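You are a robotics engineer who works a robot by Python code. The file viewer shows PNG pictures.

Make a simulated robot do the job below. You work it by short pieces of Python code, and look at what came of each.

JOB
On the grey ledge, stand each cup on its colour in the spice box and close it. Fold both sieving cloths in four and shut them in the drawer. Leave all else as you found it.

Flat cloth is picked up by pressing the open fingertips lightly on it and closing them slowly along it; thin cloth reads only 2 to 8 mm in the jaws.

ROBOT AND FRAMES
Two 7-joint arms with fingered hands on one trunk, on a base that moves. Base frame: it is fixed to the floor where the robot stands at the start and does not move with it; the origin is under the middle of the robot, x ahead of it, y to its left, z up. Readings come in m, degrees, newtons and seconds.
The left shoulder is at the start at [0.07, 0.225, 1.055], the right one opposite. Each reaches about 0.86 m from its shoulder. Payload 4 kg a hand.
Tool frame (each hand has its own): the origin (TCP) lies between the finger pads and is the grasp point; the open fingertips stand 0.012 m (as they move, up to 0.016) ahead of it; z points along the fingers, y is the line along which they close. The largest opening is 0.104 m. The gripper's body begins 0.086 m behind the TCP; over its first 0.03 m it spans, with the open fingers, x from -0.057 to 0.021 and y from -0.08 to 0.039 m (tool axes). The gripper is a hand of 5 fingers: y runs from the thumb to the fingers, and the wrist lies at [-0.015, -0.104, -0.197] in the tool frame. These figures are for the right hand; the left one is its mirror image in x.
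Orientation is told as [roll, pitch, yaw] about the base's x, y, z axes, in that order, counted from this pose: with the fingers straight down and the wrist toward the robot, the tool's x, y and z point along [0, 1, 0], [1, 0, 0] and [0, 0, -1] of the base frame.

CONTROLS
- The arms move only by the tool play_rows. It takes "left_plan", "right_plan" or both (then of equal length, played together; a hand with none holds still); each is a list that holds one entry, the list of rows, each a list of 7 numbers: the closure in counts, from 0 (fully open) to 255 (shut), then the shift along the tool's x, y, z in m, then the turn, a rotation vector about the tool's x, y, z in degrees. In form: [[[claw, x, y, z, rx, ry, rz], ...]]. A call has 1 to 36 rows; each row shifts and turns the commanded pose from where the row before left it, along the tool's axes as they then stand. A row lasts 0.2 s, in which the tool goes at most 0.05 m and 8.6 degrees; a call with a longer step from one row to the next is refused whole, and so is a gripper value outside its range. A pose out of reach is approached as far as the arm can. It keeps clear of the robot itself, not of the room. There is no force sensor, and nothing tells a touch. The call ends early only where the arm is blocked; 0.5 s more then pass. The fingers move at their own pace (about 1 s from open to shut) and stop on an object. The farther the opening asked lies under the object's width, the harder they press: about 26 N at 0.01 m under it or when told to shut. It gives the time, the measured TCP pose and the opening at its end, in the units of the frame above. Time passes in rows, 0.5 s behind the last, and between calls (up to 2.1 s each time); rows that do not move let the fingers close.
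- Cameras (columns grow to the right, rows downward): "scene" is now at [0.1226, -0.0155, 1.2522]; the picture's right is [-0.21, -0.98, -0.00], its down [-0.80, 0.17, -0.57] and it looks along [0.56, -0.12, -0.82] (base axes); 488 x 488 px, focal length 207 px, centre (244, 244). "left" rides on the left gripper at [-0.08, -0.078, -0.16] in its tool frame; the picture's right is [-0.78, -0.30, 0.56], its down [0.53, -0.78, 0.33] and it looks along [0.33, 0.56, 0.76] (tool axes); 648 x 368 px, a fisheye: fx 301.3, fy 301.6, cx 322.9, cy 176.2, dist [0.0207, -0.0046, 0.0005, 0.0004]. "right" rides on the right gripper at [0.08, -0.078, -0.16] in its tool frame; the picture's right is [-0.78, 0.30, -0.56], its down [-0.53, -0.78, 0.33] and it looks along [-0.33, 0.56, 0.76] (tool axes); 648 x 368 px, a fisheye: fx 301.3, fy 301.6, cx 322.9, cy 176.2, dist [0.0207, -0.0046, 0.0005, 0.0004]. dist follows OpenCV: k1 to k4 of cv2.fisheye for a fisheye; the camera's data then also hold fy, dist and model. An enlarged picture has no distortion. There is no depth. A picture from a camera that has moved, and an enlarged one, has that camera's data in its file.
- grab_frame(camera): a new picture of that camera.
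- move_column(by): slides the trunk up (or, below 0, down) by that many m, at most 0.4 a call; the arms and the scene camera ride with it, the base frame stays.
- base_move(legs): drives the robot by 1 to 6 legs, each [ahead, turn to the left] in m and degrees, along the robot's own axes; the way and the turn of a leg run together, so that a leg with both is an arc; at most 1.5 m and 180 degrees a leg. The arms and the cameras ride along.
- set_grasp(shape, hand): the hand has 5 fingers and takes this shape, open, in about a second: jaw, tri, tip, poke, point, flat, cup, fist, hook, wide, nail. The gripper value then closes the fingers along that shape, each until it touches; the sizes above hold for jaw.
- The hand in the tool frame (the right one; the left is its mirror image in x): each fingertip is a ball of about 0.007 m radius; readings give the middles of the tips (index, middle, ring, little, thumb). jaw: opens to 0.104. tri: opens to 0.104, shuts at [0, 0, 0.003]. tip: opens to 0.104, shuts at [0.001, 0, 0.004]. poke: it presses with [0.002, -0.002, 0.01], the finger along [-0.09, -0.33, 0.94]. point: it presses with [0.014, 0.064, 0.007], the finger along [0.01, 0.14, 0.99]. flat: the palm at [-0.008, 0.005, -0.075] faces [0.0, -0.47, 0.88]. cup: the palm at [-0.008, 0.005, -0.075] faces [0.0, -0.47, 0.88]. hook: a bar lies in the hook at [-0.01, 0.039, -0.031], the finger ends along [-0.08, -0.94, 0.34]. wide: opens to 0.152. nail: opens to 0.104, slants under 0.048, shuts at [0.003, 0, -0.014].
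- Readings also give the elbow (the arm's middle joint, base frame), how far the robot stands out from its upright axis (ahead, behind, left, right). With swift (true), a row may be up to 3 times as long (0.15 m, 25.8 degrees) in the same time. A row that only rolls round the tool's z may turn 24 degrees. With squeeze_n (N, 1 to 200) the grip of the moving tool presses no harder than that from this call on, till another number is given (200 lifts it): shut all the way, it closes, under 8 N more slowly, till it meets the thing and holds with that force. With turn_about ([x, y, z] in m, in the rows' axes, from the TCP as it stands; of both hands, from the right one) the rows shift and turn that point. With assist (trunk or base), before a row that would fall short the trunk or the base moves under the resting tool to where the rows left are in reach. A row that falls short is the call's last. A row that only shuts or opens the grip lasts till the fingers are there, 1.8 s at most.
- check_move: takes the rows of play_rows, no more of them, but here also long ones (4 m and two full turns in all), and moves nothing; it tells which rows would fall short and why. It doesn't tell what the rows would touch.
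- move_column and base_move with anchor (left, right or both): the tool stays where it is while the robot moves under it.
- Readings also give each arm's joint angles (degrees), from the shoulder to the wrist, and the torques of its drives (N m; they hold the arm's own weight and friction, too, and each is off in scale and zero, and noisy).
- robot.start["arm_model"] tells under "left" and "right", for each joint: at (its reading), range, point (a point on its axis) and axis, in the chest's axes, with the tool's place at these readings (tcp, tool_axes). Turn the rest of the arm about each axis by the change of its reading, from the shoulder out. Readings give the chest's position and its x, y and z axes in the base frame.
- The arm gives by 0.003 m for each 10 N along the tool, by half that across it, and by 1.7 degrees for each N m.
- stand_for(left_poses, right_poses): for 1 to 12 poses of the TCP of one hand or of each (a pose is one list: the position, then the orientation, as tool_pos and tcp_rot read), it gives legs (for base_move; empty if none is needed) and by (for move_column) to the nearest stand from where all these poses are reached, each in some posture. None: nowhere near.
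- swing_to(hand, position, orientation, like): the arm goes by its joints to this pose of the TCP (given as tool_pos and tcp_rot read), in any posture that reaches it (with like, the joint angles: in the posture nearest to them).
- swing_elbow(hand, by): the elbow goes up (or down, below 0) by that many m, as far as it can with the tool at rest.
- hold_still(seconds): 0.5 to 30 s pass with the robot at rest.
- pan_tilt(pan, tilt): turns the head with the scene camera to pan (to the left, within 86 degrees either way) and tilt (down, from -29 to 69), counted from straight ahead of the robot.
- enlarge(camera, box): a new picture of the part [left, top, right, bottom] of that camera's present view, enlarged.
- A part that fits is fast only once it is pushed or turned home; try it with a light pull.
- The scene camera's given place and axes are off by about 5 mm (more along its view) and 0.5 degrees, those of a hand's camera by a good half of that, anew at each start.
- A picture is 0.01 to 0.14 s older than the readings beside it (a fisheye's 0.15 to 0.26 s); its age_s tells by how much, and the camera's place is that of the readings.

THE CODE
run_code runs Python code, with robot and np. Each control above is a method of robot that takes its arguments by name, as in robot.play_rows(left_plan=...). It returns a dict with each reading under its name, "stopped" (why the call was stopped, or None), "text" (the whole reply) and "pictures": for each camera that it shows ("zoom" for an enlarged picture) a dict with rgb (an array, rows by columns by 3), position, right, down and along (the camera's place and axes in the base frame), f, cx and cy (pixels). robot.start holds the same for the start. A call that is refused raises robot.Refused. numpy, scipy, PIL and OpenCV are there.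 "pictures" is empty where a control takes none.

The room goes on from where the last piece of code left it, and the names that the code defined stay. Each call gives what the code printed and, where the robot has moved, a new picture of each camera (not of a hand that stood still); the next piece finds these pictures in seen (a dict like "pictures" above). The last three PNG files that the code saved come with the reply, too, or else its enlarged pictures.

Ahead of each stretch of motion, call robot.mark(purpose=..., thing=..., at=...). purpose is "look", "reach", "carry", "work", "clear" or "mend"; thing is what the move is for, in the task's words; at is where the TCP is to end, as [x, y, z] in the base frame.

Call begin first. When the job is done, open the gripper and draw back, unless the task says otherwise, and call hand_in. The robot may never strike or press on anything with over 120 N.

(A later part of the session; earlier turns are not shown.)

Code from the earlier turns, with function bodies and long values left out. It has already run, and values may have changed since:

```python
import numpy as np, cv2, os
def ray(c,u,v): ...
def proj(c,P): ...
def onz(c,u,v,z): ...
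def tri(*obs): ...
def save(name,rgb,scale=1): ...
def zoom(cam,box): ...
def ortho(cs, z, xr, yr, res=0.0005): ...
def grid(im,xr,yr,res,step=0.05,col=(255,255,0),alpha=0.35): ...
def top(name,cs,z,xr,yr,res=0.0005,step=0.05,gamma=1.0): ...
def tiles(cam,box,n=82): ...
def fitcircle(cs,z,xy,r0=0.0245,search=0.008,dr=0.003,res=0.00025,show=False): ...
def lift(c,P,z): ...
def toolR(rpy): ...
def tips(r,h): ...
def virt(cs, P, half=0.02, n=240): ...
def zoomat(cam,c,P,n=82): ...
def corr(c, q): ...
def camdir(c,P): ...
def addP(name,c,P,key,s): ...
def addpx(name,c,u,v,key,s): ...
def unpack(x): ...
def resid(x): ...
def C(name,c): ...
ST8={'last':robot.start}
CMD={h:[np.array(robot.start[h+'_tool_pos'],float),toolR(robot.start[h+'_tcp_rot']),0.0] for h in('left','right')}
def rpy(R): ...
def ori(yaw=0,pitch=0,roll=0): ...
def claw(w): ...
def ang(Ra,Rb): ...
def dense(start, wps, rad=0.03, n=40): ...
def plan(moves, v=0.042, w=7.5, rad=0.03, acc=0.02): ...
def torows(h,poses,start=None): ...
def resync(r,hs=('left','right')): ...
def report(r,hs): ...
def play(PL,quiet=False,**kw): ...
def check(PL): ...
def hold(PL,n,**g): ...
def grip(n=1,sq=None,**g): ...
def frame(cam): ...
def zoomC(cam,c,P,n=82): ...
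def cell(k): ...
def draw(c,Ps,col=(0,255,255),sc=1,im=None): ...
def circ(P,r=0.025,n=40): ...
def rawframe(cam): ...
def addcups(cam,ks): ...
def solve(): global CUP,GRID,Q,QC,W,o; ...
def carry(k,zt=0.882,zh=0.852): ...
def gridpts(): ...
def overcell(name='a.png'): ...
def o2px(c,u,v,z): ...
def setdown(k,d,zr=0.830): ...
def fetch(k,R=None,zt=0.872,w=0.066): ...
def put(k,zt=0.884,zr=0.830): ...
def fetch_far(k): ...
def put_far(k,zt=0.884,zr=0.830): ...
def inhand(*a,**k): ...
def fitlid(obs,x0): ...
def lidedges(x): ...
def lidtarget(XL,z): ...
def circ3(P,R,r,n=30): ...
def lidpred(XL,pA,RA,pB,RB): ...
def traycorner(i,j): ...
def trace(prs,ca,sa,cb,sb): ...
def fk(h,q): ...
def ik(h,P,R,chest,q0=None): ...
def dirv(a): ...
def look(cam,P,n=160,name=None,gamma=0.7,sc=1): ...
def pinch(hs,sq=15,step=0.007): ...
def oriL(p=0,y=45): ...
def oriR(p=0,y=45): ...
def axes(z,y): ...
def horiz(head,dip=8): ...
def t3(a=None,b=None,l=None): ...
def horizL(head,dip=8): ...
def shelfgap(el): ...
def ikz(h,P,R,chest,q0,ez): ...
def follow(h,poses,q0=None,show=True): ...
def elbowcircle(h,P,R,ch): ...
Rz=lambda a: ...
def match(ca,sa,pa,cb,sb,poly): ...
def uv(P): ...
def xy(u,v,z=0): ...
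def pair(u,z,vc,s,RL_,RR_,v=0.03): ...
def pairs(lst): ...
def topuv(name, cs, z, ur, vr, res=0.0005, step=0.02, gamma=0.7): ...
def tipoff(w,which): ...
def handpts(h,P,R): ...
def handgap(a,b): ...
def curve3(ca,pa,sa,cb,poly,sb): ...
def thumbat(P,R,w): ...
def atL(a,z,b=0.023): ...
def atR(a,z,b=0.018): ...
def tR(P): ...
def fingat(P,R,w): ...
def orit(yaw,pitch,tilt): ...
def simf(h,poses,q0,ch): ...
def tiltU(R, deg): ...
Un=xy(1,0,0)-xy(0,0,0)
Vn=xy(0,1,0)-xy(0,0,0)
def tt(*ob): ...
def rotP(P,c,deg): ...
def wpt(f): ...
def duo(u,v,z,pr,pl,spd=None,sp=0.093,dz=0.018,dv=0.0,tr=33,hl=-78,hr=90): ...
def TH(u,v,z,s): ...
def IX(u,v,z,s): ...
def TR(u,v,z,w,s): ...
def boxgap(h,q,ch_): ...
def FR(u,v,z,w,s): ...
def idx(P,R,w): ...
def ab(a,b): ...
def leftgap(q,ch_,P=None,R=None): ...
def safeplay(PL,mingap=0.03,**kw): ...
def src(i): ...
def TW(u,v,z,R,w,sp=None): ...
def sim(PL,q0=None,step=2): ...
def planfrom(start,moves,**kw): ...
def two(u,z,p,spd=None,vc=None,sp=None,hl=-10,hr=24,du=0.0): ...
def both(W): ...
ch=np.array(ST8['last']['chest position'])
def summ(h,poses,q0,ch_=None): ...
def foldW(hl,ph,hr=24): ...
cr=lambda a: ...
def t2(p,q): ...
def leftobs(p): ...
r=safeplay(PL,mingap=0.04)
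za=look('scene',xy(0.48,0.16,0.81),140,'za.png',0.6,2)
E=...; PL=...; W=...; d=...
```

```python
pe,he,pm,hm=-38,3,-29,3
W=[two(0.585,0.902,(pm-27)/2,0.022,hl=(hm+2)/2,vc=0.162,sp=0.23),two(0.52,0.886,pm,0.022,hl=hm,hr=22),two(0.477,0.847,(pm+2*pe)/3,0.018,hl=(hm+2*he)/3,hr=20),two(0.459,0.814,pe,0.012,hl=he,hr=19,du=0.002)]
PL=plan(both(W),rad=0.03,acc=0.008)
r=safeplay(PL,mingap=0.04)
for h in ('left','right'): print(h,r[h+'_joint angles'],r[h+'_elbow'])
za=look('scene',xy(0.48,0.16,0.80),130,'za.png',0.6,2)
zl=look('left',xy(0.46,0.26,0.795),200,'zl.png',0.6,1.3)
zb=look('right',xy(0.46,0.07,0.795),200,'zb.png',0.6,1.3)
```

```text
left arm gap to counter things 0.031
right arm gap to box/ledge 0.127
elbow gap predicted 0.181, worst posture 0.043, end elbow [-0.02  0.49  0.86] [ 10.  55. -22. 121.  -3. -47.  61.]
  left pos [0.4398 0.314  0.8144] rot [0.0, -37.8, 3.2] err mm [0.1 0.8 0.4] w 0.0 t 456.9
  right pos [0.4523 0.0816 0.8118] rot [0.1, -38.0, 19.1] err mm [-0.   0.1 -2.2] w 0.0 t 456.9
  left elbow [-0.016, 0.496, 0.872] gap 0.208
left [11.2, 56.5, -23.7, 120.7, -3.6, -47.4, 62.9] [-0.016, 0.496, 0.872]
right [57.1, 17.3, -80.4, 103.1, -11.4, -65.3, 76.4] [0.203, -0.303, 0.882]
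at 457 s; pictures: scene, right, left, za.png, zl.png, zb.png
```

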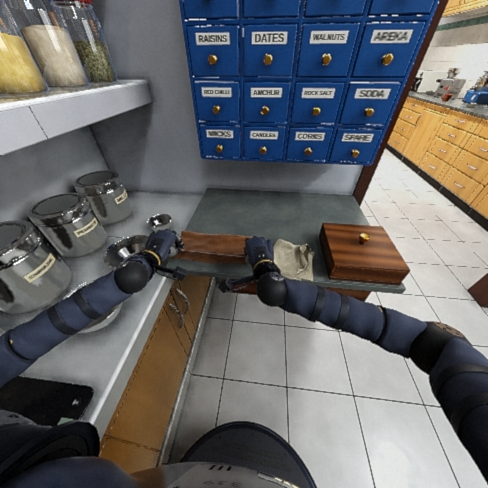

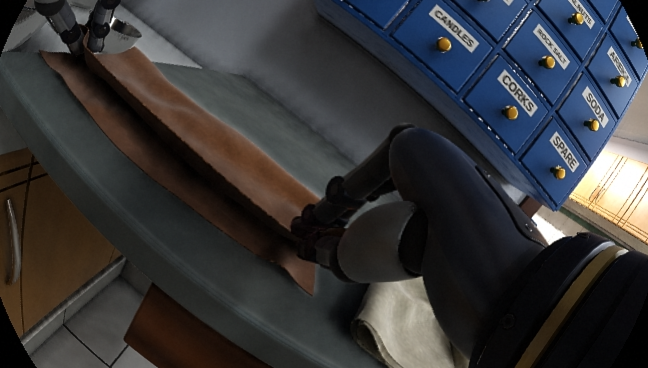

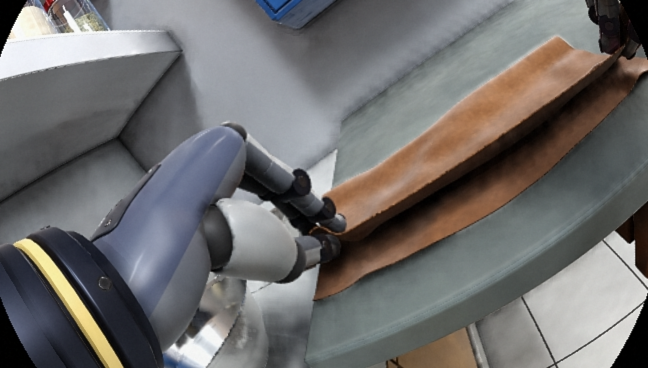

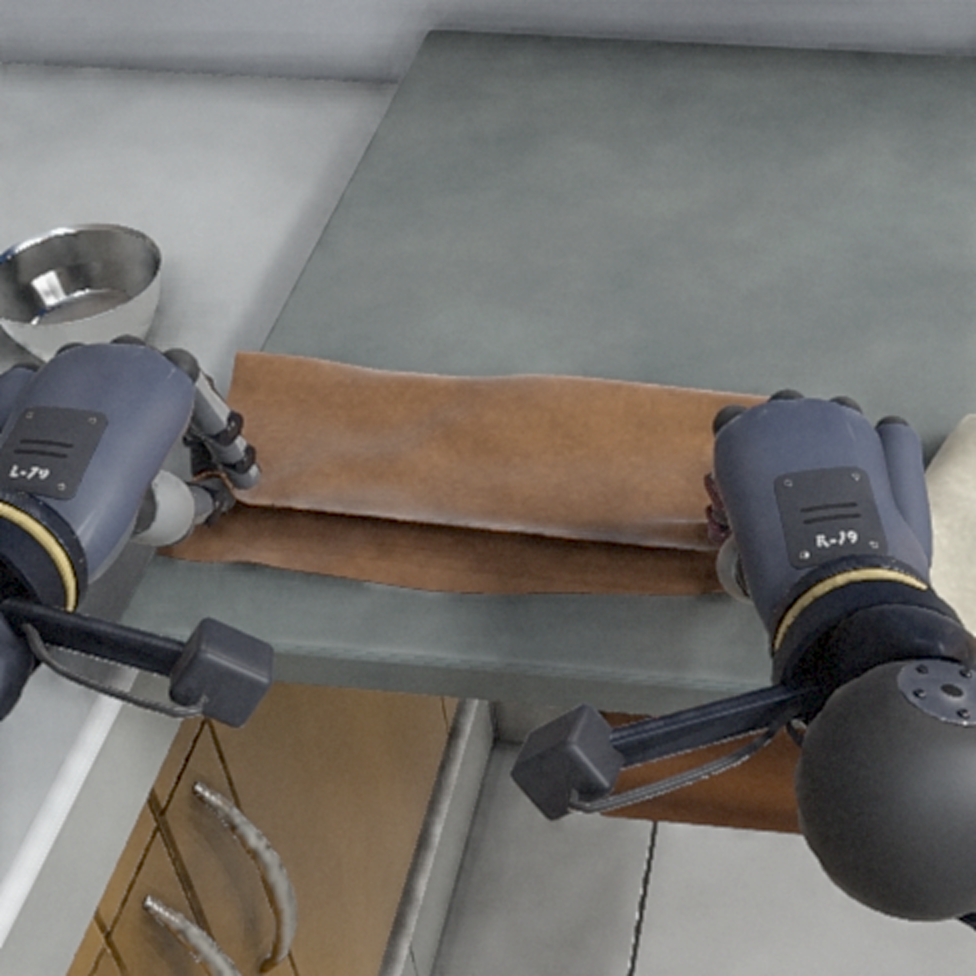

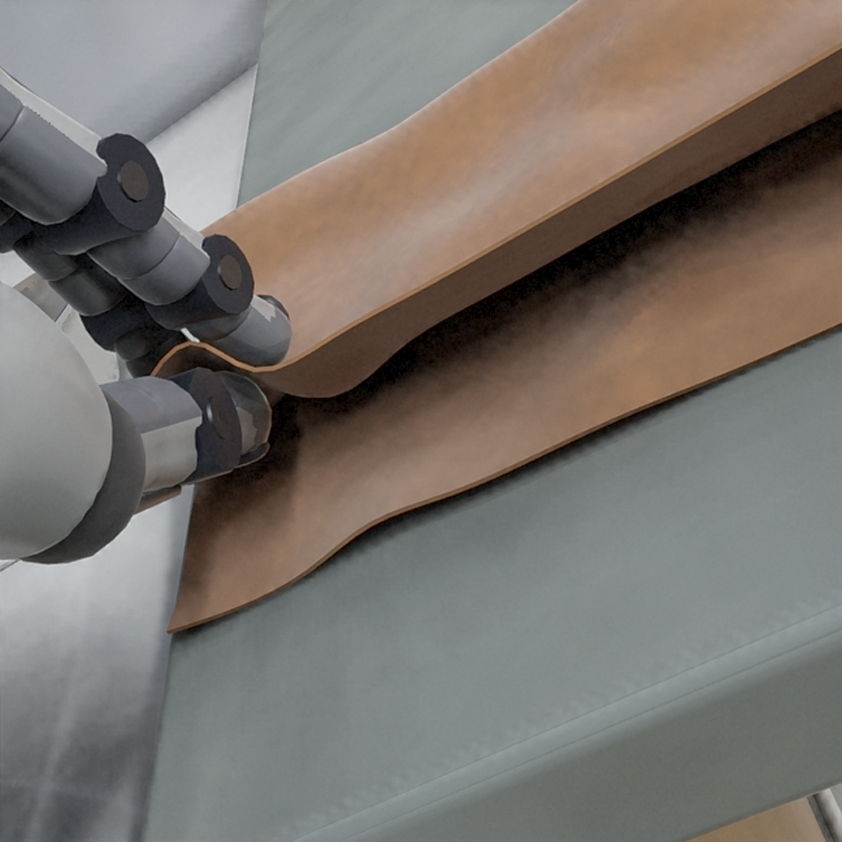

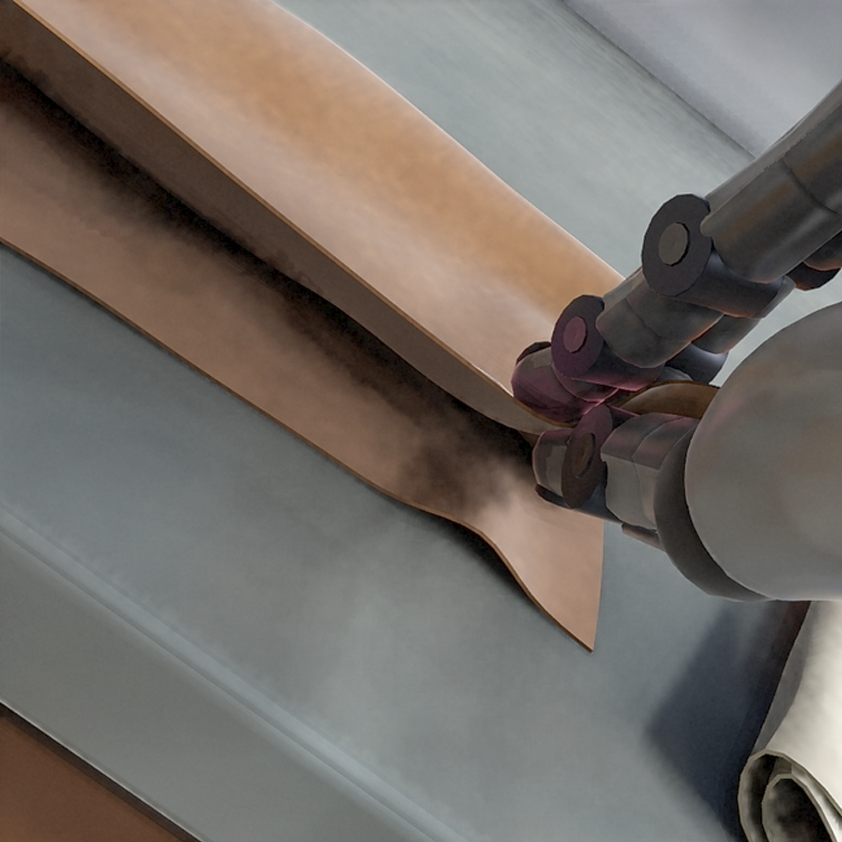

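```python
print('top hem');curve3(za,[(300,508),(380,514)],2,zl,[(290,365),(400,297),(550,210),(700,125),(840,45)],1.3)
curve3(za,[(620,542),(690,549)],2,zb,[(530,408),(430,332),(300,235),(150,113),(15,0)],1.3)
print('bottom corners',[np.round(uv(onz(c,p[0]/s_,p[1]/s_,0.787)),4).tolist() for c,p,s_ in ((zl,(167,632),1.3),(za,(160,553),2),(zb,(593,651),1.3),(zl,(700,385),1.3),(zb,(200,370),1.3),(za,(480,593),2))])
print('crease',[np.round(uv(onz(za,p[0]/2,p[1]/2,0.80)),4).tolist() for p in [(237,353),(400,373),(540,376),(700,388)]])
L_=C('left',seen['left']);print('crease R',tt((L_,(560,36),1),(C('scene',seen['scene']),(247,236),1)))
```

```text
top hem
(300, 508) [0.4472 0.2397] 0.8116 0.0
(380, 514) [0.4495 0.2055] 0.8096 0.0
(620, 542) [0.4437 0.1006] 0.8105 0.0
(690, 549) [0.4416 0.0707] 0.812 0.0
bottom corners [[0.4348, 0.3058], [0.4368, 0.3039], [0.4371, 0.0288], [0.4287, 0.2111], [0.4341, 0.1056], [0.4296, 0.1596]]
crease [[0.5615, 0.31], [0.5555, 0.2263], [0.561, 0.1586], [0.5609, 0.0807]]
[0.5206 0.0589] 0.8198 [0.0115, 0.0115]
crease R [0.5151 0.096  0.8198]
at 457 s; pictures: none, as the robot has not moved
```

```python
Pl=CMD['left'][0].copy();Pr=CMD['right'][0].copy();Rl=CMD['left'][1];Rr=CMD['right'][1]
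robot.mark(purpose='clear',thing='brown sieving cloth',at=list(map(float,Pr-0.05*Un+[0,0,0.03])))
Pl=Pl-0.003*Un;Pr=Pr-0.0005*Un+[0,0,0.001]
PL={'left':[(Pl,Rl,255),(Pl,Rl,claw(0.01)),(Pl,Rl,claw(0.02)),(Pl,Rl,claw(0.02))],'right':[(Pr,Rr,255),(Pr,Rr,claw(0.01)),(Pr,Rr,claw(0.02)),(Pr,Rr,claw(0.02))]}
P2=planfrom({h:PL[h][-1] for h in PL},{'left':[(Pl-0.034*Un+[0,0,0.002],ori(3,-37),None,0.012),(Pl-0.042*Un+[0,0,0.03],ori(5,-28),None,0.02)],'right':[(Pr-0.034*Un-0.004*Vn+[0,0,0.002],ori(20,-37),None,0.012),(Pr-0.042*Un-0.004*Vn+[0,0,0.03],ori(30,-28),None,0.02)]},rad=0.008)
for h in PL: PL[h]+=P2[h]
r=safeplay(PL,mingap=0.04)
for h in ('left','right'): print(h,r[h+'_joint angles'],r[h+'_elbow'])
za=look('scene',xy(0.48,0.16,0.80),130,'za.png',0.6,2)
zl=look('left',xy(0.47,0.24,0.79),240,'zl.png',0.6,1.3)
zb=look('right',xy(0.47,0.09,0.79),240,'zb.png',0.6,1.3)
```

```text
left arm gap to counter things 0.040
right arm gap to box/ledge 0.135
elbow gap predicted 0.169, worst posture 0.058, end elbow [-0.01  0.52  0.91] [ 15.  64. -22. 131.  14. -63.  60.]
  left pos [0.3946 0.3108 0.8431] rot [0.0, -27.9, 5.0] err mm [-0.2  0.8 -0.9] w 0.0191 t 460.5
  right pos [0.4103 0.0744 0.8442] rot [0.1, -28.1, 30.2] err mm [ 0.1 -0.1 -0.8] w 0.0218 t 460.5
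  left elbow [-0.013, 0.52, 0.913] gap 0.167
left [15.8, 64.5, -23.1, 130.8, 14.2, -62.6, 60.3] [-0.013, 0.52, 0.913]
right [65.2, 23.3, -78.6, 112.6, 13.2, -63.8, 64.6] [0.215, -0.3359, 0.925]
at 460 s; pictures: scene, right, left, za.png, zl.png, zb.png
```

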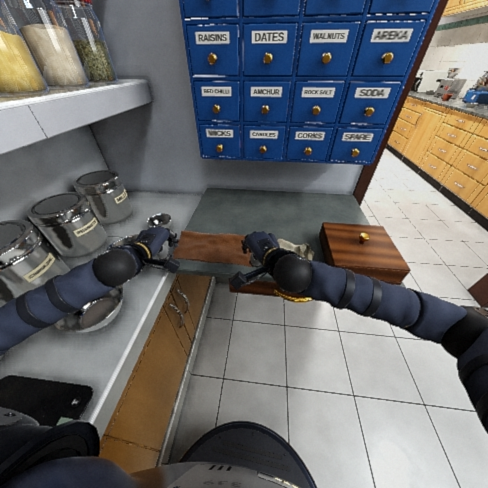

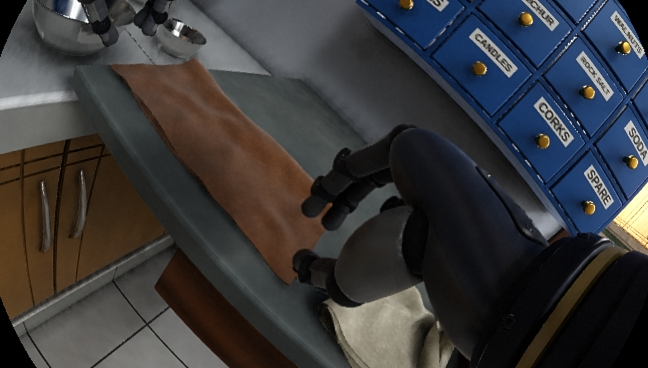

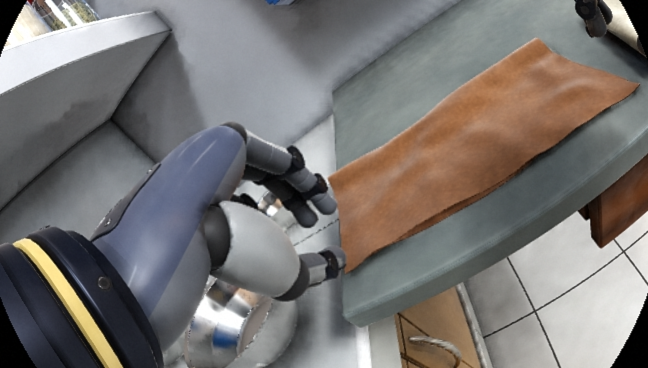

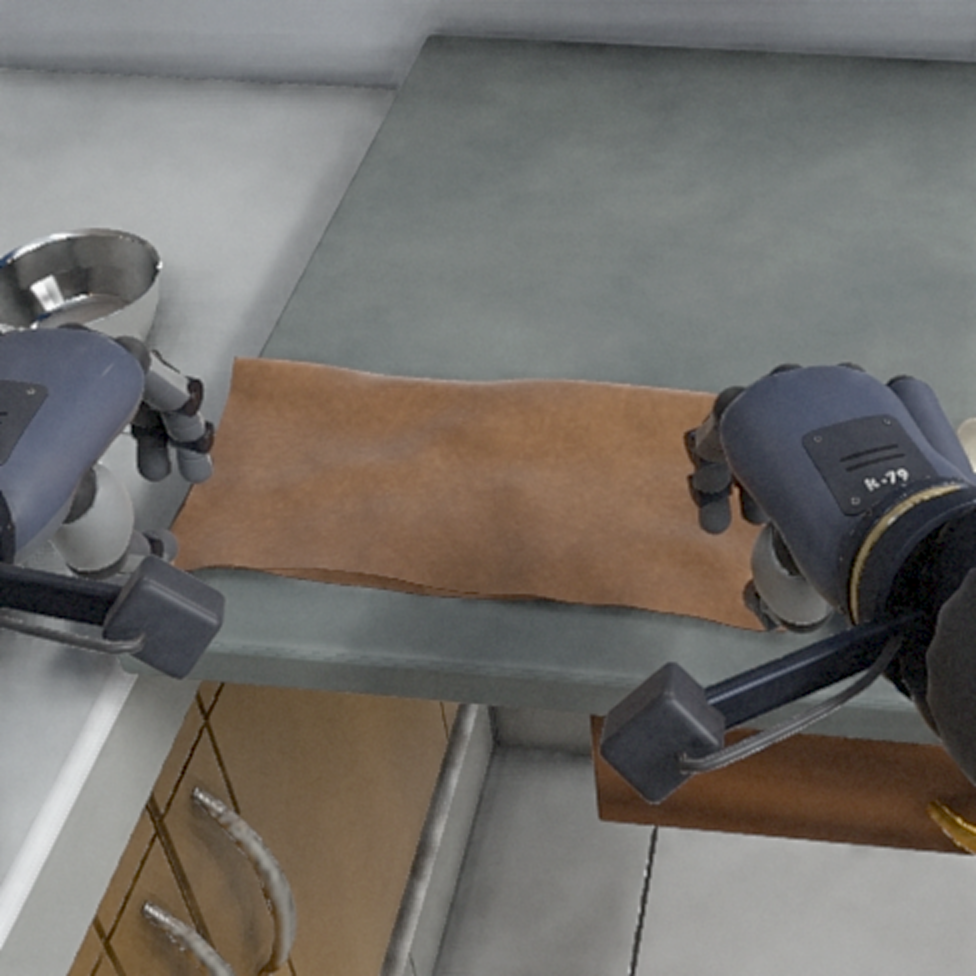

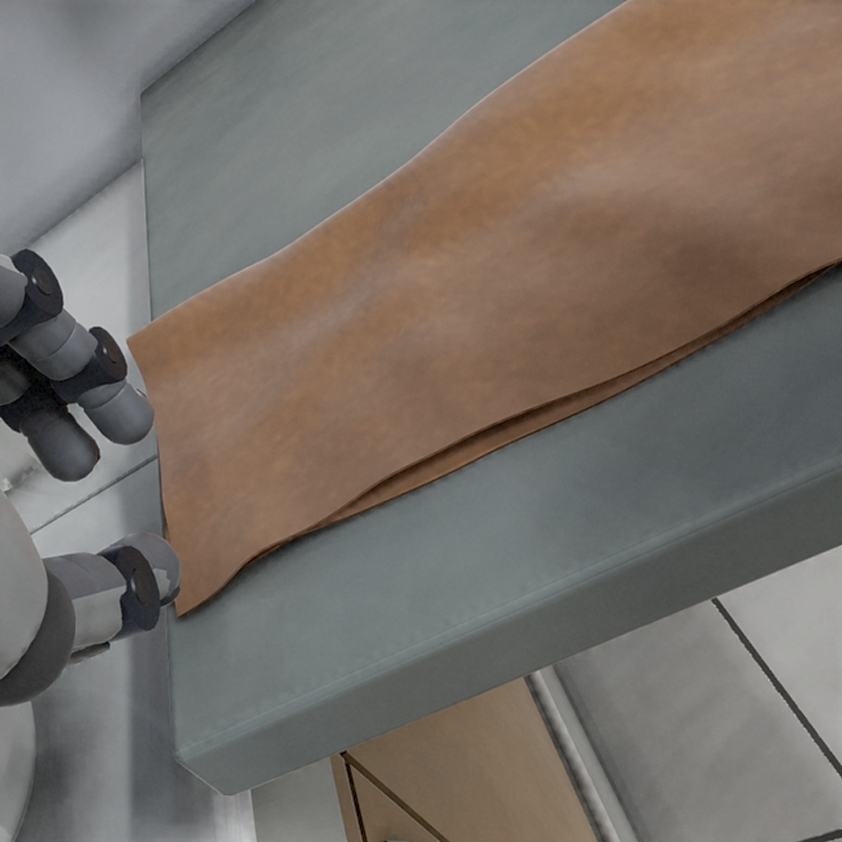

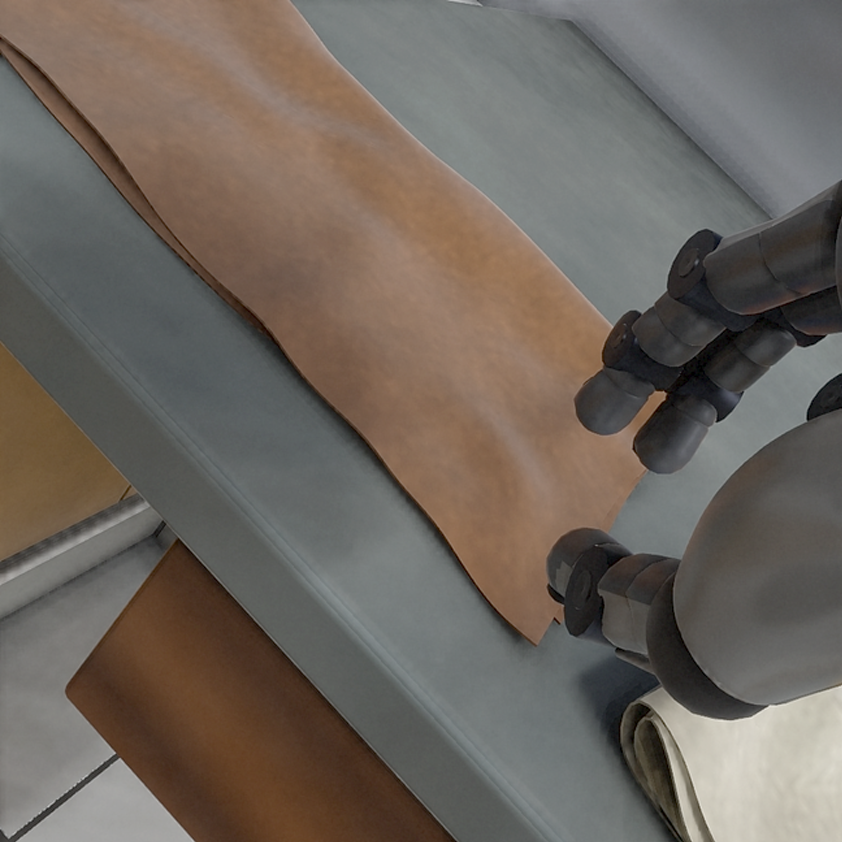

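```python
def r2(p,th):
    c,s_=np.cos(np.radians(th)),np.sin(np.radians(th));return np.array([c*p[0]-s_*p[1],s_*p[0]+c*p[1]])
def armgap(qL,qR,ch_):
    out=[]
    for h,q in (('left',qL),('right',qR)):
        p,S,pts=fk(h,q);pts=pts+ch_;A,ra=handpts(h,p+ch_,S);t=np.linspace(0,1,10)[:,None]
        out.append((np.vstack([A,pts[3]+(pts[5]-pts[3])*t]),np.r_[ra,0.058-0.014*t[:,0]]))
    (A,ra),(B,rb)=out;return (np.linalg.norm(A[:,None]-B[None],axis=2)-ra[:,None]-rb[None]).min()
c0=np.array([0.496,0.167]);relL=np.array([0.018,0.088]);relR=np.array([-0.018,-0.094]);zS=0.797
cen=lambda f:np.array([np.interp(f,[0,0.33,0.66,1],[0.496,0.503,0.510,0.500]),np.interp(f,[0,0.33,0.66,1],[0.167,0.158,0.14,0.118])])
def rotW(hl0,hl1,hr0,hr1):
    o=[]
    for f in (0,0.17,0.33,0.5,0.66,0.83,1):
        a=cen(f)+r2(relL,-90*f);b=cen(f)+r2(relR,-90*f)
        o.append(((xy(*a,zS),ori(hl0+(hl1-hl0)*f,-5),claw(0.004),0.02),(xy(*b,zS),ori(hr0+(hr1-hr0)*f,-5),claw(0.004),0.02)))
    return o
for f in np.linspace(0,1,7): print(round(f,2),[np.round(cen(f)+r2(p,-90*f),3).tolist() for p in ((-.066,.138),(.066,.138),(.066,-.138),(-.066,-.138))])
for hs in ((10,-62,66,-2),(5,-55,60,5),(12,-70,72,-8)):
    Wr=rotW(*hs)
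    up=[tuple((w[0]+[0,0,0.022],w[1],w[2],None) for w in Wr[0])]
    PA=plan(both(up+[tuple(w[:3]+(0.008,) for w in Wr[0])]),rad=0.008)
    PB=planfrom({h:PA[h][-1] for h in PA},both(Wr[1:]),rad=0.03)
    res={h:summ(h,PA[h]+PB[h],r[h+'_joint angles']) for h in PA}
    print(hs,len(PA['left']),len(PB['left']),'armgap %.3f'%min(armgap(a,b,ch) for a,b in zip(res['left'][1],res['right'][1])))
    for h in res: print('   ',h,{k:(np.round(v,3).tolist()) for k,v in res[h][0].items()})
```

```text
0.0 [[0.43, 0.305], [0.562, 0.305], [0.562, 0.029], [0.43, 0.029]]
0.17 [[0.472, 0.313], [0.599, 0.279], [0.528, 0.012], [0.4, 0.046]]
0.33 [[0.515, 0.31], [0.629, 0.244], [0.491, 0.005], [0.377, 0.071]]
0.5 [[0.558, 0.293], [0.651, 0.2], [0.456, 0.004], [0.362, 0.098]]
0.67 [[0.596, 0.266], [0.662, 0.151], [0.423, 0.013], [0.357, 0.128]]
0.83 [[0.621, 0.228], [0.655, 0.101], [0.389, 0.029], [0.355, 0.157]]
1.0 [[0.638, 0.184], [0.638, 0.052], [0.362, 0.052], [0.362, 0.184]]
(10, -62, 66, -2) 10 21 armgap -0.041
    left {'lim': 15, 'j6': [-82, -64], 'ez': [0.88, 0.94], 'err': 0, 'qend': [67, 17, -39, 44, 75, -73, -52], 'shelf': 0.171, 'gap': 0.03}
    right {'lim': 14, 'j6': [-93, -46], 'ez': [0.93, 0.99], 'err': 0, 'qend': [74, -9, -84, 80, 31, -93, 86], 'gap': 0.104}
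(5, -55, 60, 5) 10 18 armgap -0.023
    left {'lim': 15, 'j6': [-79, -64], 'ez': [0.89, 0.93], 'err': 0, 'qend': [65, 19, -40, 51, 72, -70, -41], 'shelf': 0.17, 'gap': 0.034}
    right {'lim': 17, 'j6': [-89, -48], 'ez': [0.93, 0.99], 'err': 0, 'qend': [74, -6, -84, 83, 31, -89, 81], 'gap': 0.107}
(12, -70, 72, -8) 11 24 armgap -0.058
    left {'lim': 14, 'j6': [-84, -64], 'ez': [0.88, 0.96], 'err': 0, 'qend': [71, 13, -38, 33, 78, -77, -65], 'shelf': 0.171, 'gap': 0.028}
    right {'lim': 12, 'j6': [-97, -43], 'ez': [0.93, 0.99], 'err': 0, 'qend': [74, -11, -85, 78, 31, -97, 91], 'gap': 0.102}
at 460 s; pictures: none, as the robot has not moved
```

```python
def tryrot(hs,rl,rr_):
    global relL,relR
    relL=np.array(rl);relR=np.array(rr_);Wr=rotW(*hs)
    up=[tuple((w[0]+[0,0,0.022],w[1],w[2],None) for w in Wr[0])]
    PA=plan(both(up+[tuple(w[:3]+(0.008,) for w in Wr[0])]),rad=0.008)
    PB=planfrom({h:PA[h][-1] for h in PA},both(Wr[1:]),rad=0.03)
    res={h:summ(h,PA[h]+PB[h],r[h+'_joint angles']) for h in PA}
    print(hs,rl,rr_,len(PA['left']),len(PB['left']),'armgap %.3f'%min(armgap(a,b,ch) for a,b in zip(res['left'][1],res['right'][1])),[(res[h][0]['lim'],res[h][0]['gap']) for h in res],res['left'][0]['qend'])
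    return PA,PB
for hs in ((5,-58,78,25),(5,-58,84,35),(5,-70,78,25),(0,-45,78,25)):
    for rl,rr_ in (((0.005,0.088),(-0.005,-0.094)),((0.018,0.088),(0.0,-0.094))):
        tryrot(hs,rl,rr_)
```

```text
(5, -58, 78, 25) (0.005, 0.088) (-0.005, -0.094) 12 19 armgap 0.033 [(14, np.float64(0.034)), (26, np.float64(0.1))] [66, 19, -40, 48, 74, -71, -47]
(5, -58, 78, 25) (0.018, 0.088) (0.0, -0.094) 12 19 armgap 0.029 [(14, np.float64(0.034)), (27, np.float64(0.1))] [66, 18, -40, 48, 73, -71, -46]
(5, -58, 84, 35) (0.005, 0.088) (-0.005, -0.094) 12 19 armgap 0.030 [(14, np.float64(0.034)), (25, np.float64(0.1))] [66, 19, -40, 48, 74, -71, -47]
(5, -58, 84, 35) (0.018, 0.088) (0.0, -0.094) 12 19 armgap 0.028 [(14, np.float64(0.034)), (24, np.float64(0.1))] [66, 18, -40, 48, 73, -71, -46]
(5, -70, 78, 25) (0.005, 0.088) (-0.005, -0.094) 12 22 armgap 0.018 [(14, np.float64(0.034)), (26, np.float64(0.1))] [71, 15, -39, 33, 79, -78, -65]
(5, -70, 78, 25) (0.018, 0.088) (0.0, -0.094) 12 22 armgap 0.016 [(14, np.float64(0.034)), (27, np.float64(0.1))] [72, 13, -39, 33, 79, -77, -65]
(0, -45, 78, 25) (0.005, 0.088) (-0.005, -0.094) 12 16 armgap 0.021 [(14, np.float64(0.039)), (26, np.float64(0.1))] [62, 23, -42, 59, 66, -66, -27]
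(0, -45, 78, 25) (0.018, 0.088) (0.0, -0.094) 12 16 armgap 0.020 [(14, np.float64(0.039)), (27, np.float64(0.1))] [63, 21, -42, 59, 65, -66, -26]
at 460 s; pictures: none, as the robot has not moved
```

```python
hs=(7,-59,80,25);PA,PB=tryrot(hs,(0.015,0.088),(-0.003,-0.094));Wr=rotW(*hs)
robot.mark(purpose='reach',thing='brown sieving cloth',at=list(map(float,Wr[0][1][0])))
r=safeplay(PA,mingap=0.04)
for h in ('left','right'): print(h,[(np.round(uv(t),3).tolist(),round(float(t[2]),4)) for t in tips(r,h)[[0,1,4]]])
robot.mark(purpose='work',thing='brown sieving cloth',at=list(map(float,Wr[-1][1][0])))
r=safeplay(plan(both(Wr[1:4]),rad=0.03),mingap=0.04)
for h in ('left','right'): print(h,r[h+'_joint angles'],r[h+'_elbow'],[(np.round(uv(t),3).tolist(),round(float(t[2]),4)) for t in tips(r,h)[[0,1,4]]])
za=look('scene',xy(0.50,0.15,0.79),130,'za.png',0.6,2)
```

```text
(7, -59, 80, 25) (0.015, 0.088) (-0.003, -0.094) 12 19 armgap 0.030 [(14, np.float64(0.032)), (26, np.float64(0.1))] [66, 18, -40, 47, 74, -72, -47]
left arm gap to counter things 0.032
right arm gap to box/ledge 0.100
elbow gap predicted 0.170, worst posture 0.053, end elbow [0.12 0.44 0.88] [ 44.  43. -36.  98.  33. -78.  39.]
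  left pos [0.4912 0.2914 0.7981] rot [-0.1, -4.9, 6.9] err mm [-0.3  0.5  1.1] w 0.005 t 463.4
  right pos [0.4865 0.1084 0.7977] rot [0.0, -4.9, 80.0] err mm [-0.   0.3  0.7] w 0.0046 t 463.4
  left elbow [0.116, 0.441, 0.885] gap 0.206
left [([0.52, 0.247], 0.7949), ([0.52, 0.264], 0.7956), ([0.502, 0.255], 0.7945)]
right [([0.487, 0.084], 0.794), ([0.504, 0.08], 0.7943), ([0.491, 0.065], 0.7949)]
left arm gap to counter things 0.034
right arm gap to box/ledge 0.106
elbow gap predicted 0.202, worst posture 0.066, end elbow [0.17 0.4  0.91] [ 56.  33. -39.  72.  57. -65.  -7.]
  left pos [0.5637 0.2417 0.7981] rot [0.2, -4.9, -25.9] err mm [0.1 0.4 1.1] w 0.0043 t 465.9
  right pos [0.4321 0.1156 0.7986] rot [-0.5, -5.1, 52.6] err mm [1.2 0.1 1.6] w 0.0046 t 465.9
  left elbow [0.174, 0.395, 0.908] gap 0.204
left [56.4, 33.1, -39.1, 71.7, 56.7, -65.1, -6.3] [0.174, 0.395, 0.908] [([0.583, 0.188], 0.7948), ([0.592, 0.203], 0.7956), ([0.572, 0.205], 0.7945)]
right [87.9, 12.2, -99.0, 84.1, 68.6, -42.0, 30.1] [0.258, -0.274, 1.037] [([0.439, 0.096], 0.7949), ([0.452, 0.085], 0.7953), ([0.433, 0.077], 0.7945)]
at 466 s; pictures: scene, right, left, za.png
```

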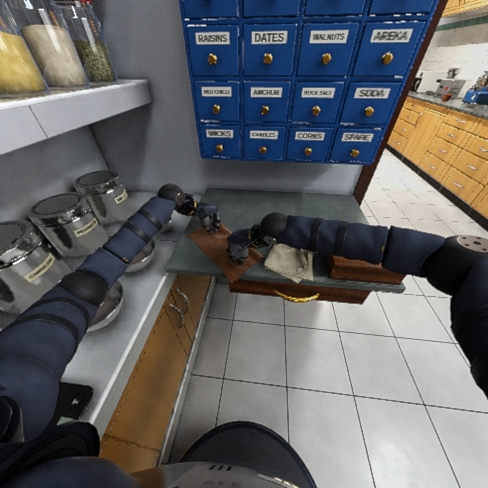

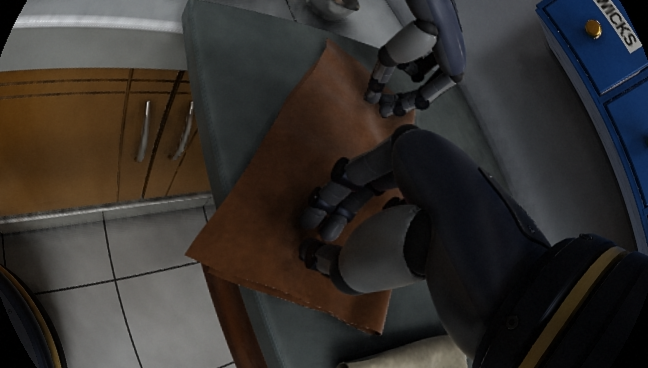

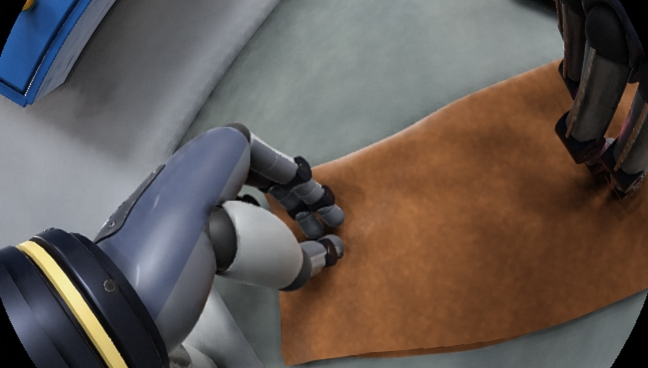

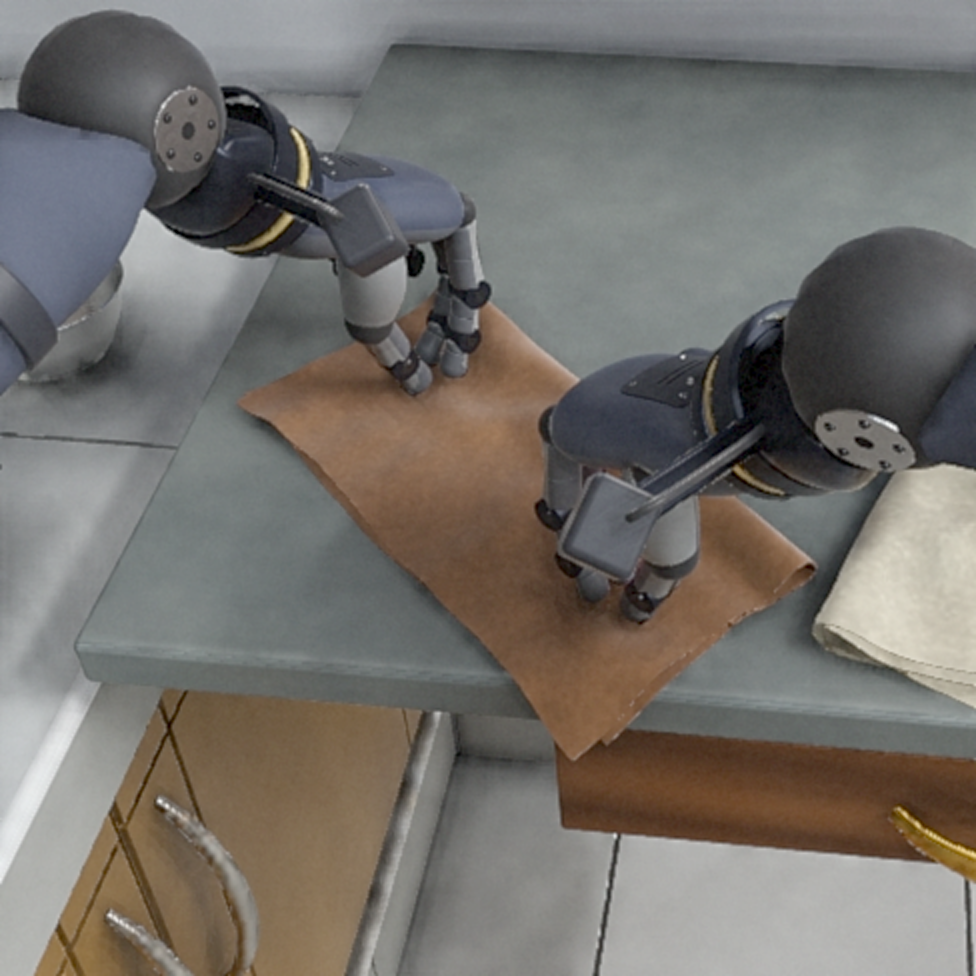

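```python
for p,z_ in (((815,567),0.792),((815,630),0.793),((573,758),0.783),((238,403),0.788)): print(np.round(uv(onz(za,p[0]/2,p[1]/2,z_)),4))
cen=lambda f:np.array([np.interp(f,[0.5,0.66,0.83,1],[0.5066,0.510,0.507,0.499]),np.interp(f,[0.5,0.66,0.83,1],[0.149,0.152,0.142,0.125])])
Wr=rotW(*hs)
PL=plan(both(Wr[4:]),rad=0.03)
res={h:summ(h,PL[h],r[h+'_joint angles']) for h in PL};g=min(armgap(a,b,ch) for a,b in zip(res['left'][1],res['right'][1]));print(g);assert g>0.02
r=safeplay(PL,mingap=0.04)
for h in ('left','right'): print(h,r[h+'_joint angles'],r[h+'_elbow'],[(np.round(uv(t),3).tolist(),round(float(t[2]),4)) for t in tips(r,h)[[0,1,4]]])
za=look('scene',xy(0.48,0.13,0.79),130,'za.png',0.6,2)
zb=look('right',xy(0.385,0.125,0.785),300,'zb.png',0.6,1.3)
```

```text
[0.4659 0.0028]
[0.4283 0.0011]
[0.3595 0.0918]
[0.5498 0.2886]
0.028101778923571658
left arm gap to counter things 0.057
right arm gap to box/ledge 0.148
elbow gap predicted 0.204, worst posture 0.091, end elbow [0.23 0.32 0.94] [ 66.  19. -39.  47.  74. -72. -48.]
  left pos [0.5772 0.1523 0.7983] rot [0.2, -5.1, -59.0] err mm [-0.4  0.6  1.3] w 0.0043 t 468.4
  right pos [0.3958 0.1562 0.7981] rot [-0.1, -5.3, 25.2] err mm [ 1.  -0.4  1.1] w 0.0053 t 468.4
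  left elbow [0.226, 0.319, 0.939] gap 0.227
left [66.0, 18.5, -39.3, 47.0, 74.2, -71.8, -48.1] [0.226, 0.319, 0.939] [([0.583, 0.098], 0.7951), ([0.598, 0.106], 0.7958), ([0.583, 0.12], 0.7951)]
right [86.9, 1.8, -98.6, 89.1, 46.0, -65.4, 75.1] [0.261, -0.214, 1.033] [([0.411, 0.138], 0.7945), ([0.418, 0.122], 0.7948), ([0.398, 0.125], 0.7939)]
at 468 s; pictures: scene, right, left, za.png, zb.png
```

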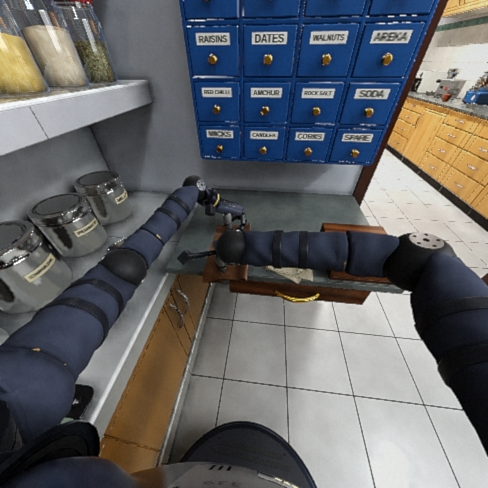

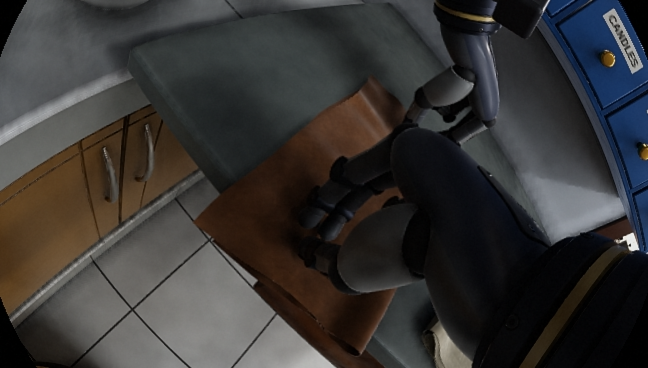

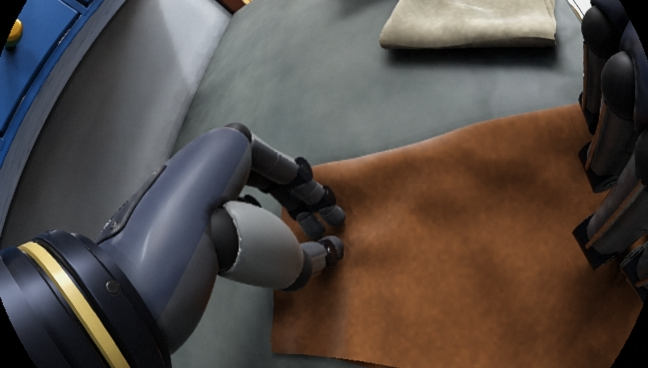

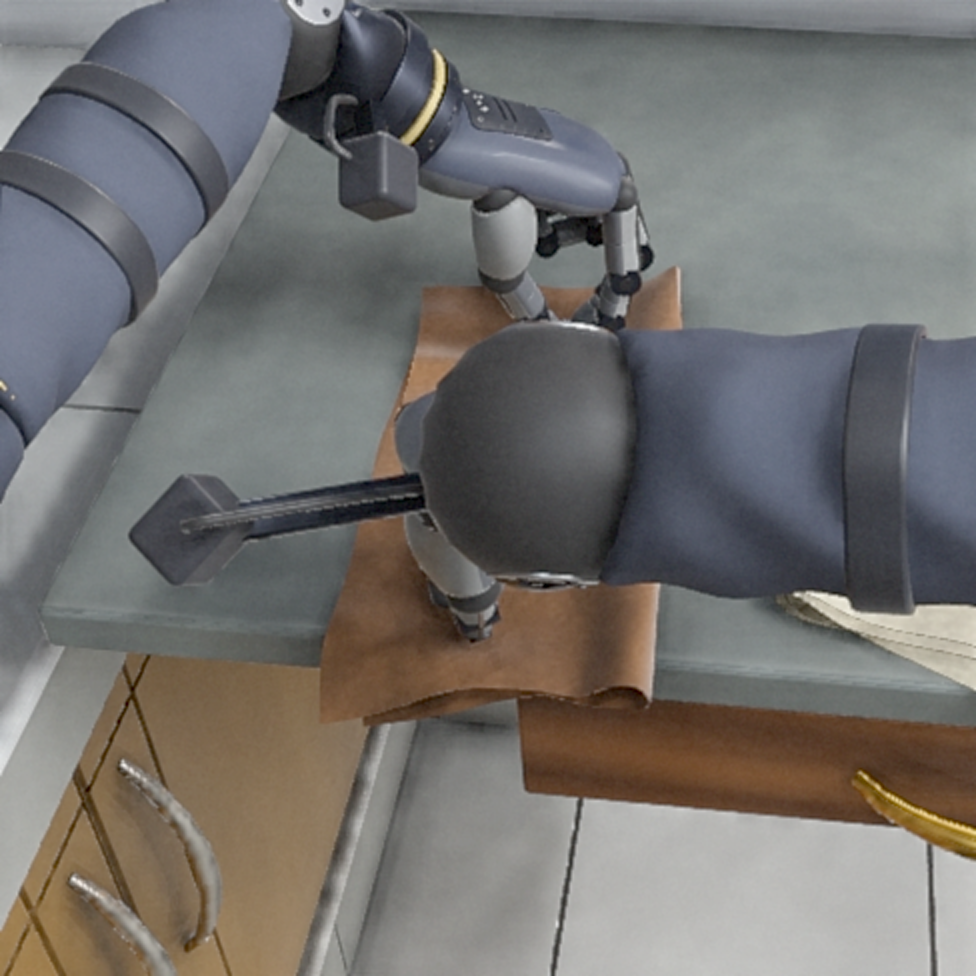

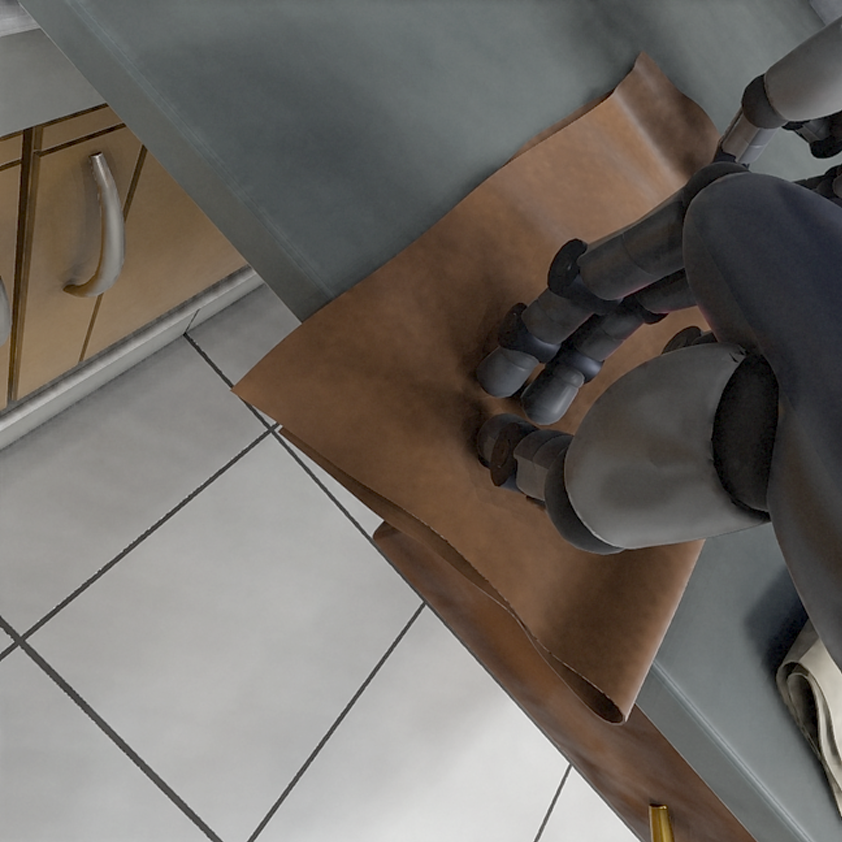

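```python
print('top hem corner');tt((za,(320,724),2),(zb,(232,390),1.3))
print('bottom hem corner');tt((za,(363,725),2),(zb,(279,430),1.3))
print('crease corner');tt((za,(648,709),2),(zb,(622,722),1.3))
curve3(za,[(400,707),(460,689),(520,690),(590,697),(635,687)],2,zb,[(232,390),(330,462),(430,527),(500,595),(540,645),(590,683),(622,712)],1.3)
for p in [(423,288),(679,267)]: print(np.round(uv(onz(za,p[0]/2,p[1]/2,0.79)),4))
```

```text
top hem corner
[0.3651 0.1836] 0.7603 [0.0007, 0.0007]
bottom hem corner
[0.3686 0.1668] 0.7575 [0.0007, 0.0007]
crease corner
[0.3705 0.0481] 0.7875 [0.0024, 0.0024]
(400, 707) [0.3667 0.1485] 0.7752 0.0
(460, 689) [0.3687 0.1235] 0.7877 0.0
(520, 690) [0.37   0.0996] 0.7888 0.0
(590, 697) [0.372  0.0721] 0.786 0.0
(635, 687) [0.371  0.0542] 0.7958 0.0001
[0.6235 0.1938]
[0.6573 0.0634]
at 468 s; pictures: none, as the robot has not moved
```

```python
r=ST8['last'];ch=np.array(r['chest position'])
def ev(PL,q0=None,ch_=None,tag=''):
    ch_=ch if ch_ is None else ch_
    res={h:summ(h,PL[h],ST8['last'][h+'_joint angles'] if q0 is None else q0[h],ch_) for h in PL}
    ag=min(armgap(a,b,ch_) for a,b in zip(res['left'][1],res['right'][1])) if len(PL)==2 else 9
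    print(tag,len(PL[list(PL)[0]]),'armgap %.3f'%ag)
    for h in res: print('     ',h,{k:(np.round(v,3).tolist()) for k,v in res[h][0].items()})
    return {h:res[h][1][-1] for h in res}
def chain(*mv,**kw):
    out={};stt={h:CMD[h] for h in mv[0][0]}
    for m,k in mv:
        P=planfrom(stt,m,**k)
        for h in P: out.setdefault(h,[]).extend(P[h]);stt[h]=P[h][-1]
    return out
Pl=CMD['left'][0].copy();Pr=CMD['right'][0].copy()
def appr(hl,hr,pl=-43,pr=-48):
    RL=ori(hl,pl);RR=ori(hr,pr)
    m0={'left':[(Pl-0.005*Un+0.006*Vn,None,None,0.006)],'right':[(Pr-0.005*Un,None,None,0.006)]}
    m1={'left':[(Pl+[-0.008,0.012,0.025],ori(-56,-7),claw(0.006),None),(xy(0.50,0.215,0.85),ori(hl*0.5-25,-16),claw(0.02),None),TW(0.37,0.205,0.812,ori(hl-3,pl+10),0.05),TW(0.335,0.185,0.762,RL,0.07)],
        'right':[(Pr+[-0.007,-0.006,0.022],ori(27,-8),claw(0.006),None),(xy(0.38,0.09,0.83),ori(hr*0.5+14,-20),claw(0.015),None),TW(0.345,0.05,0.80,ori(hr,pr+8),0.03),TW(0.345,0.045,0.778,RR,0.04)]}
    return m0,m1,RL,RR
def scoop(RL,RR):
    return {'left':[TW(0.358,0.170,0.736,RL,0.076,0.016),TW(0.383,0.153,0.734,RL,0.076,0.010),TW(0.381,0.152,0.754,RL,0.056,0.007),TW(0.374,0.152,0.772,RL,0.032,0.006),TW(0.373,0.152,0.787,RL,0.0,0.006)],
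            'right':[TW(0.36,0.054,0.768,RR,0.042,0.016),TW(0.382,0.066,0.767,RR,0.042,0.010),TW(0.383,0.066,0.770,RR,0.038,0.007),TW(0.383,0.066,0.774,RR,0.032,0.006),TW(0.383,0.066,0.785,RR,0.0,0.006)]}
def fold2(hl,hr,vc=0.11,sp=0.086,ph=-18,dh=4):
    f=lambda u,z,p,d=dh:two(u,z,p,None,vc,sp,hl-d,hr+d)
    return both([f(0.385,0.86,-38,1),f(0.372,0.98,ph),f(0.352,1.056,ph),f(0.353,0.995,ph),f(0.43,0.93,-20),f(0.565,0.895,-24),f(0.625,0.895,-27),f(0.575,0.902,-29),f(0.51,0.886,-32,2),f(0.465,0.847,-36,1),f(0.445,0.816,-39,0)])
for hl,hr in ((-26,34),(-18,42),(-10,50)):
    m0,m1,RL,RR=appr(hl,hr)
    A=chain((m0,{}),(m1,dict(rad=0.03)),(scoop(RL,RR),dict(rad=0.006,w=14)))
    q=ev(A,tag=str((hl,hr)))
    B=planfrom({h:A[h][-1] for h in A},fold2(hl,hr),rad=0.03)
    ev(B,q,tag='   fold')
```

```text
(-26, 34) 25 armgap 0.015
      left {'lim': 14, 'j6': [-72, -26], 'ez': [0.76, 0.94], 'err': 0, 'qend': [-8, 31, -6, 128, 35, -31, -3], 'shelf': 0.201, 'gap': -0.058}
      right {'lim': 24, 'j6': [-66, -59], 'ez': [0.93, 1.04], 'err': 0, 'qend': [68, 23, -106, 111, -31, -60, 104], 'gap': 0.144}
   fold 21 armgap 0.009
      left {'lim': 10, 'j6': [-102, -36], 'ez': [0.77, 0.93], 'err': 0, 'qend': [8, 30, -8, 118, 40, -42, -4], 'shelf': 0.171, 'gap': -0.058}
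      right {'lim': 25, 'j6': [-61, -23], 'ez': [0.91, 1.18], 'err': 0, 'qend': [63, 22, -86, 104, -7, -48, 78], 'gap': 0.125}
(-18, 42) 25 armgap 0.017
      left {'lim': 12, 'j6': [-72, -30], 'ez': [0.75, 0.94], 'err': 0, 'qend': [-10, 25, -7, 131, 17, -35, 9], 'shelf': 0.203, 'gap': -0.058}
      right {'lim': 25, 'j6': [-66, -44], 'ez': [0.91, 1.04], 'err': 0, 'qend': [62, 28, -98, 110, -34, -45, 99], 'gap': 0.128}
   fold 21 armgap 0.010
      left {'lim': 5, 'j6': [-110, -40], 'ez': [0.76, 0.92], 'err': 0, 'qend': [8, 27, -10, 121, 22, -45, 9], 'shelf': 0.187, 'gap': -0.058}
      right {'lim': 26, 'j6': [-48, -20], 'ez': [0.88, 1.2], 'err': 0, 'qend': [55, 24, -74, 102, 3, -36, 58], 'gap': 0.111}
(-10, 50) 26 armgap 0.020
      left {'lim': 9, 'j6': [-72, -33], 'ez': [0.74, 0.94], 'err': 0, 'qend': [-10, 21, -11, 132, -2, -39, 21], 'shelf': 0.205, 'gap': -0.058}
      right {'lim': 25, 'j6': [-66, -27], 'ez': [0.88, 1.04], 'err': 0, 'qend': [55, 31, -87, 108, -32, -28, 91], 'gap': 0.109}
   fold 21 armgap 0.011
      left {'lim': 0, 'j6': [-115, -45], 'ez': [0.75, 0.93], 'err': 0, 'qend': [9, 29, -17, 123, 4, -49, 28], 'shelf': 0.187, 'gap': -0.058}
      right {'lim': 28, 'j6': [-35, -19], 'ez': [0.87, 1.23], 'err': 0, 'qend': [52, 24, -68, 99, 22, -28, 35], 'gap': 0.094}
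at 468 s; pictures: none, as the robot has not moved
```

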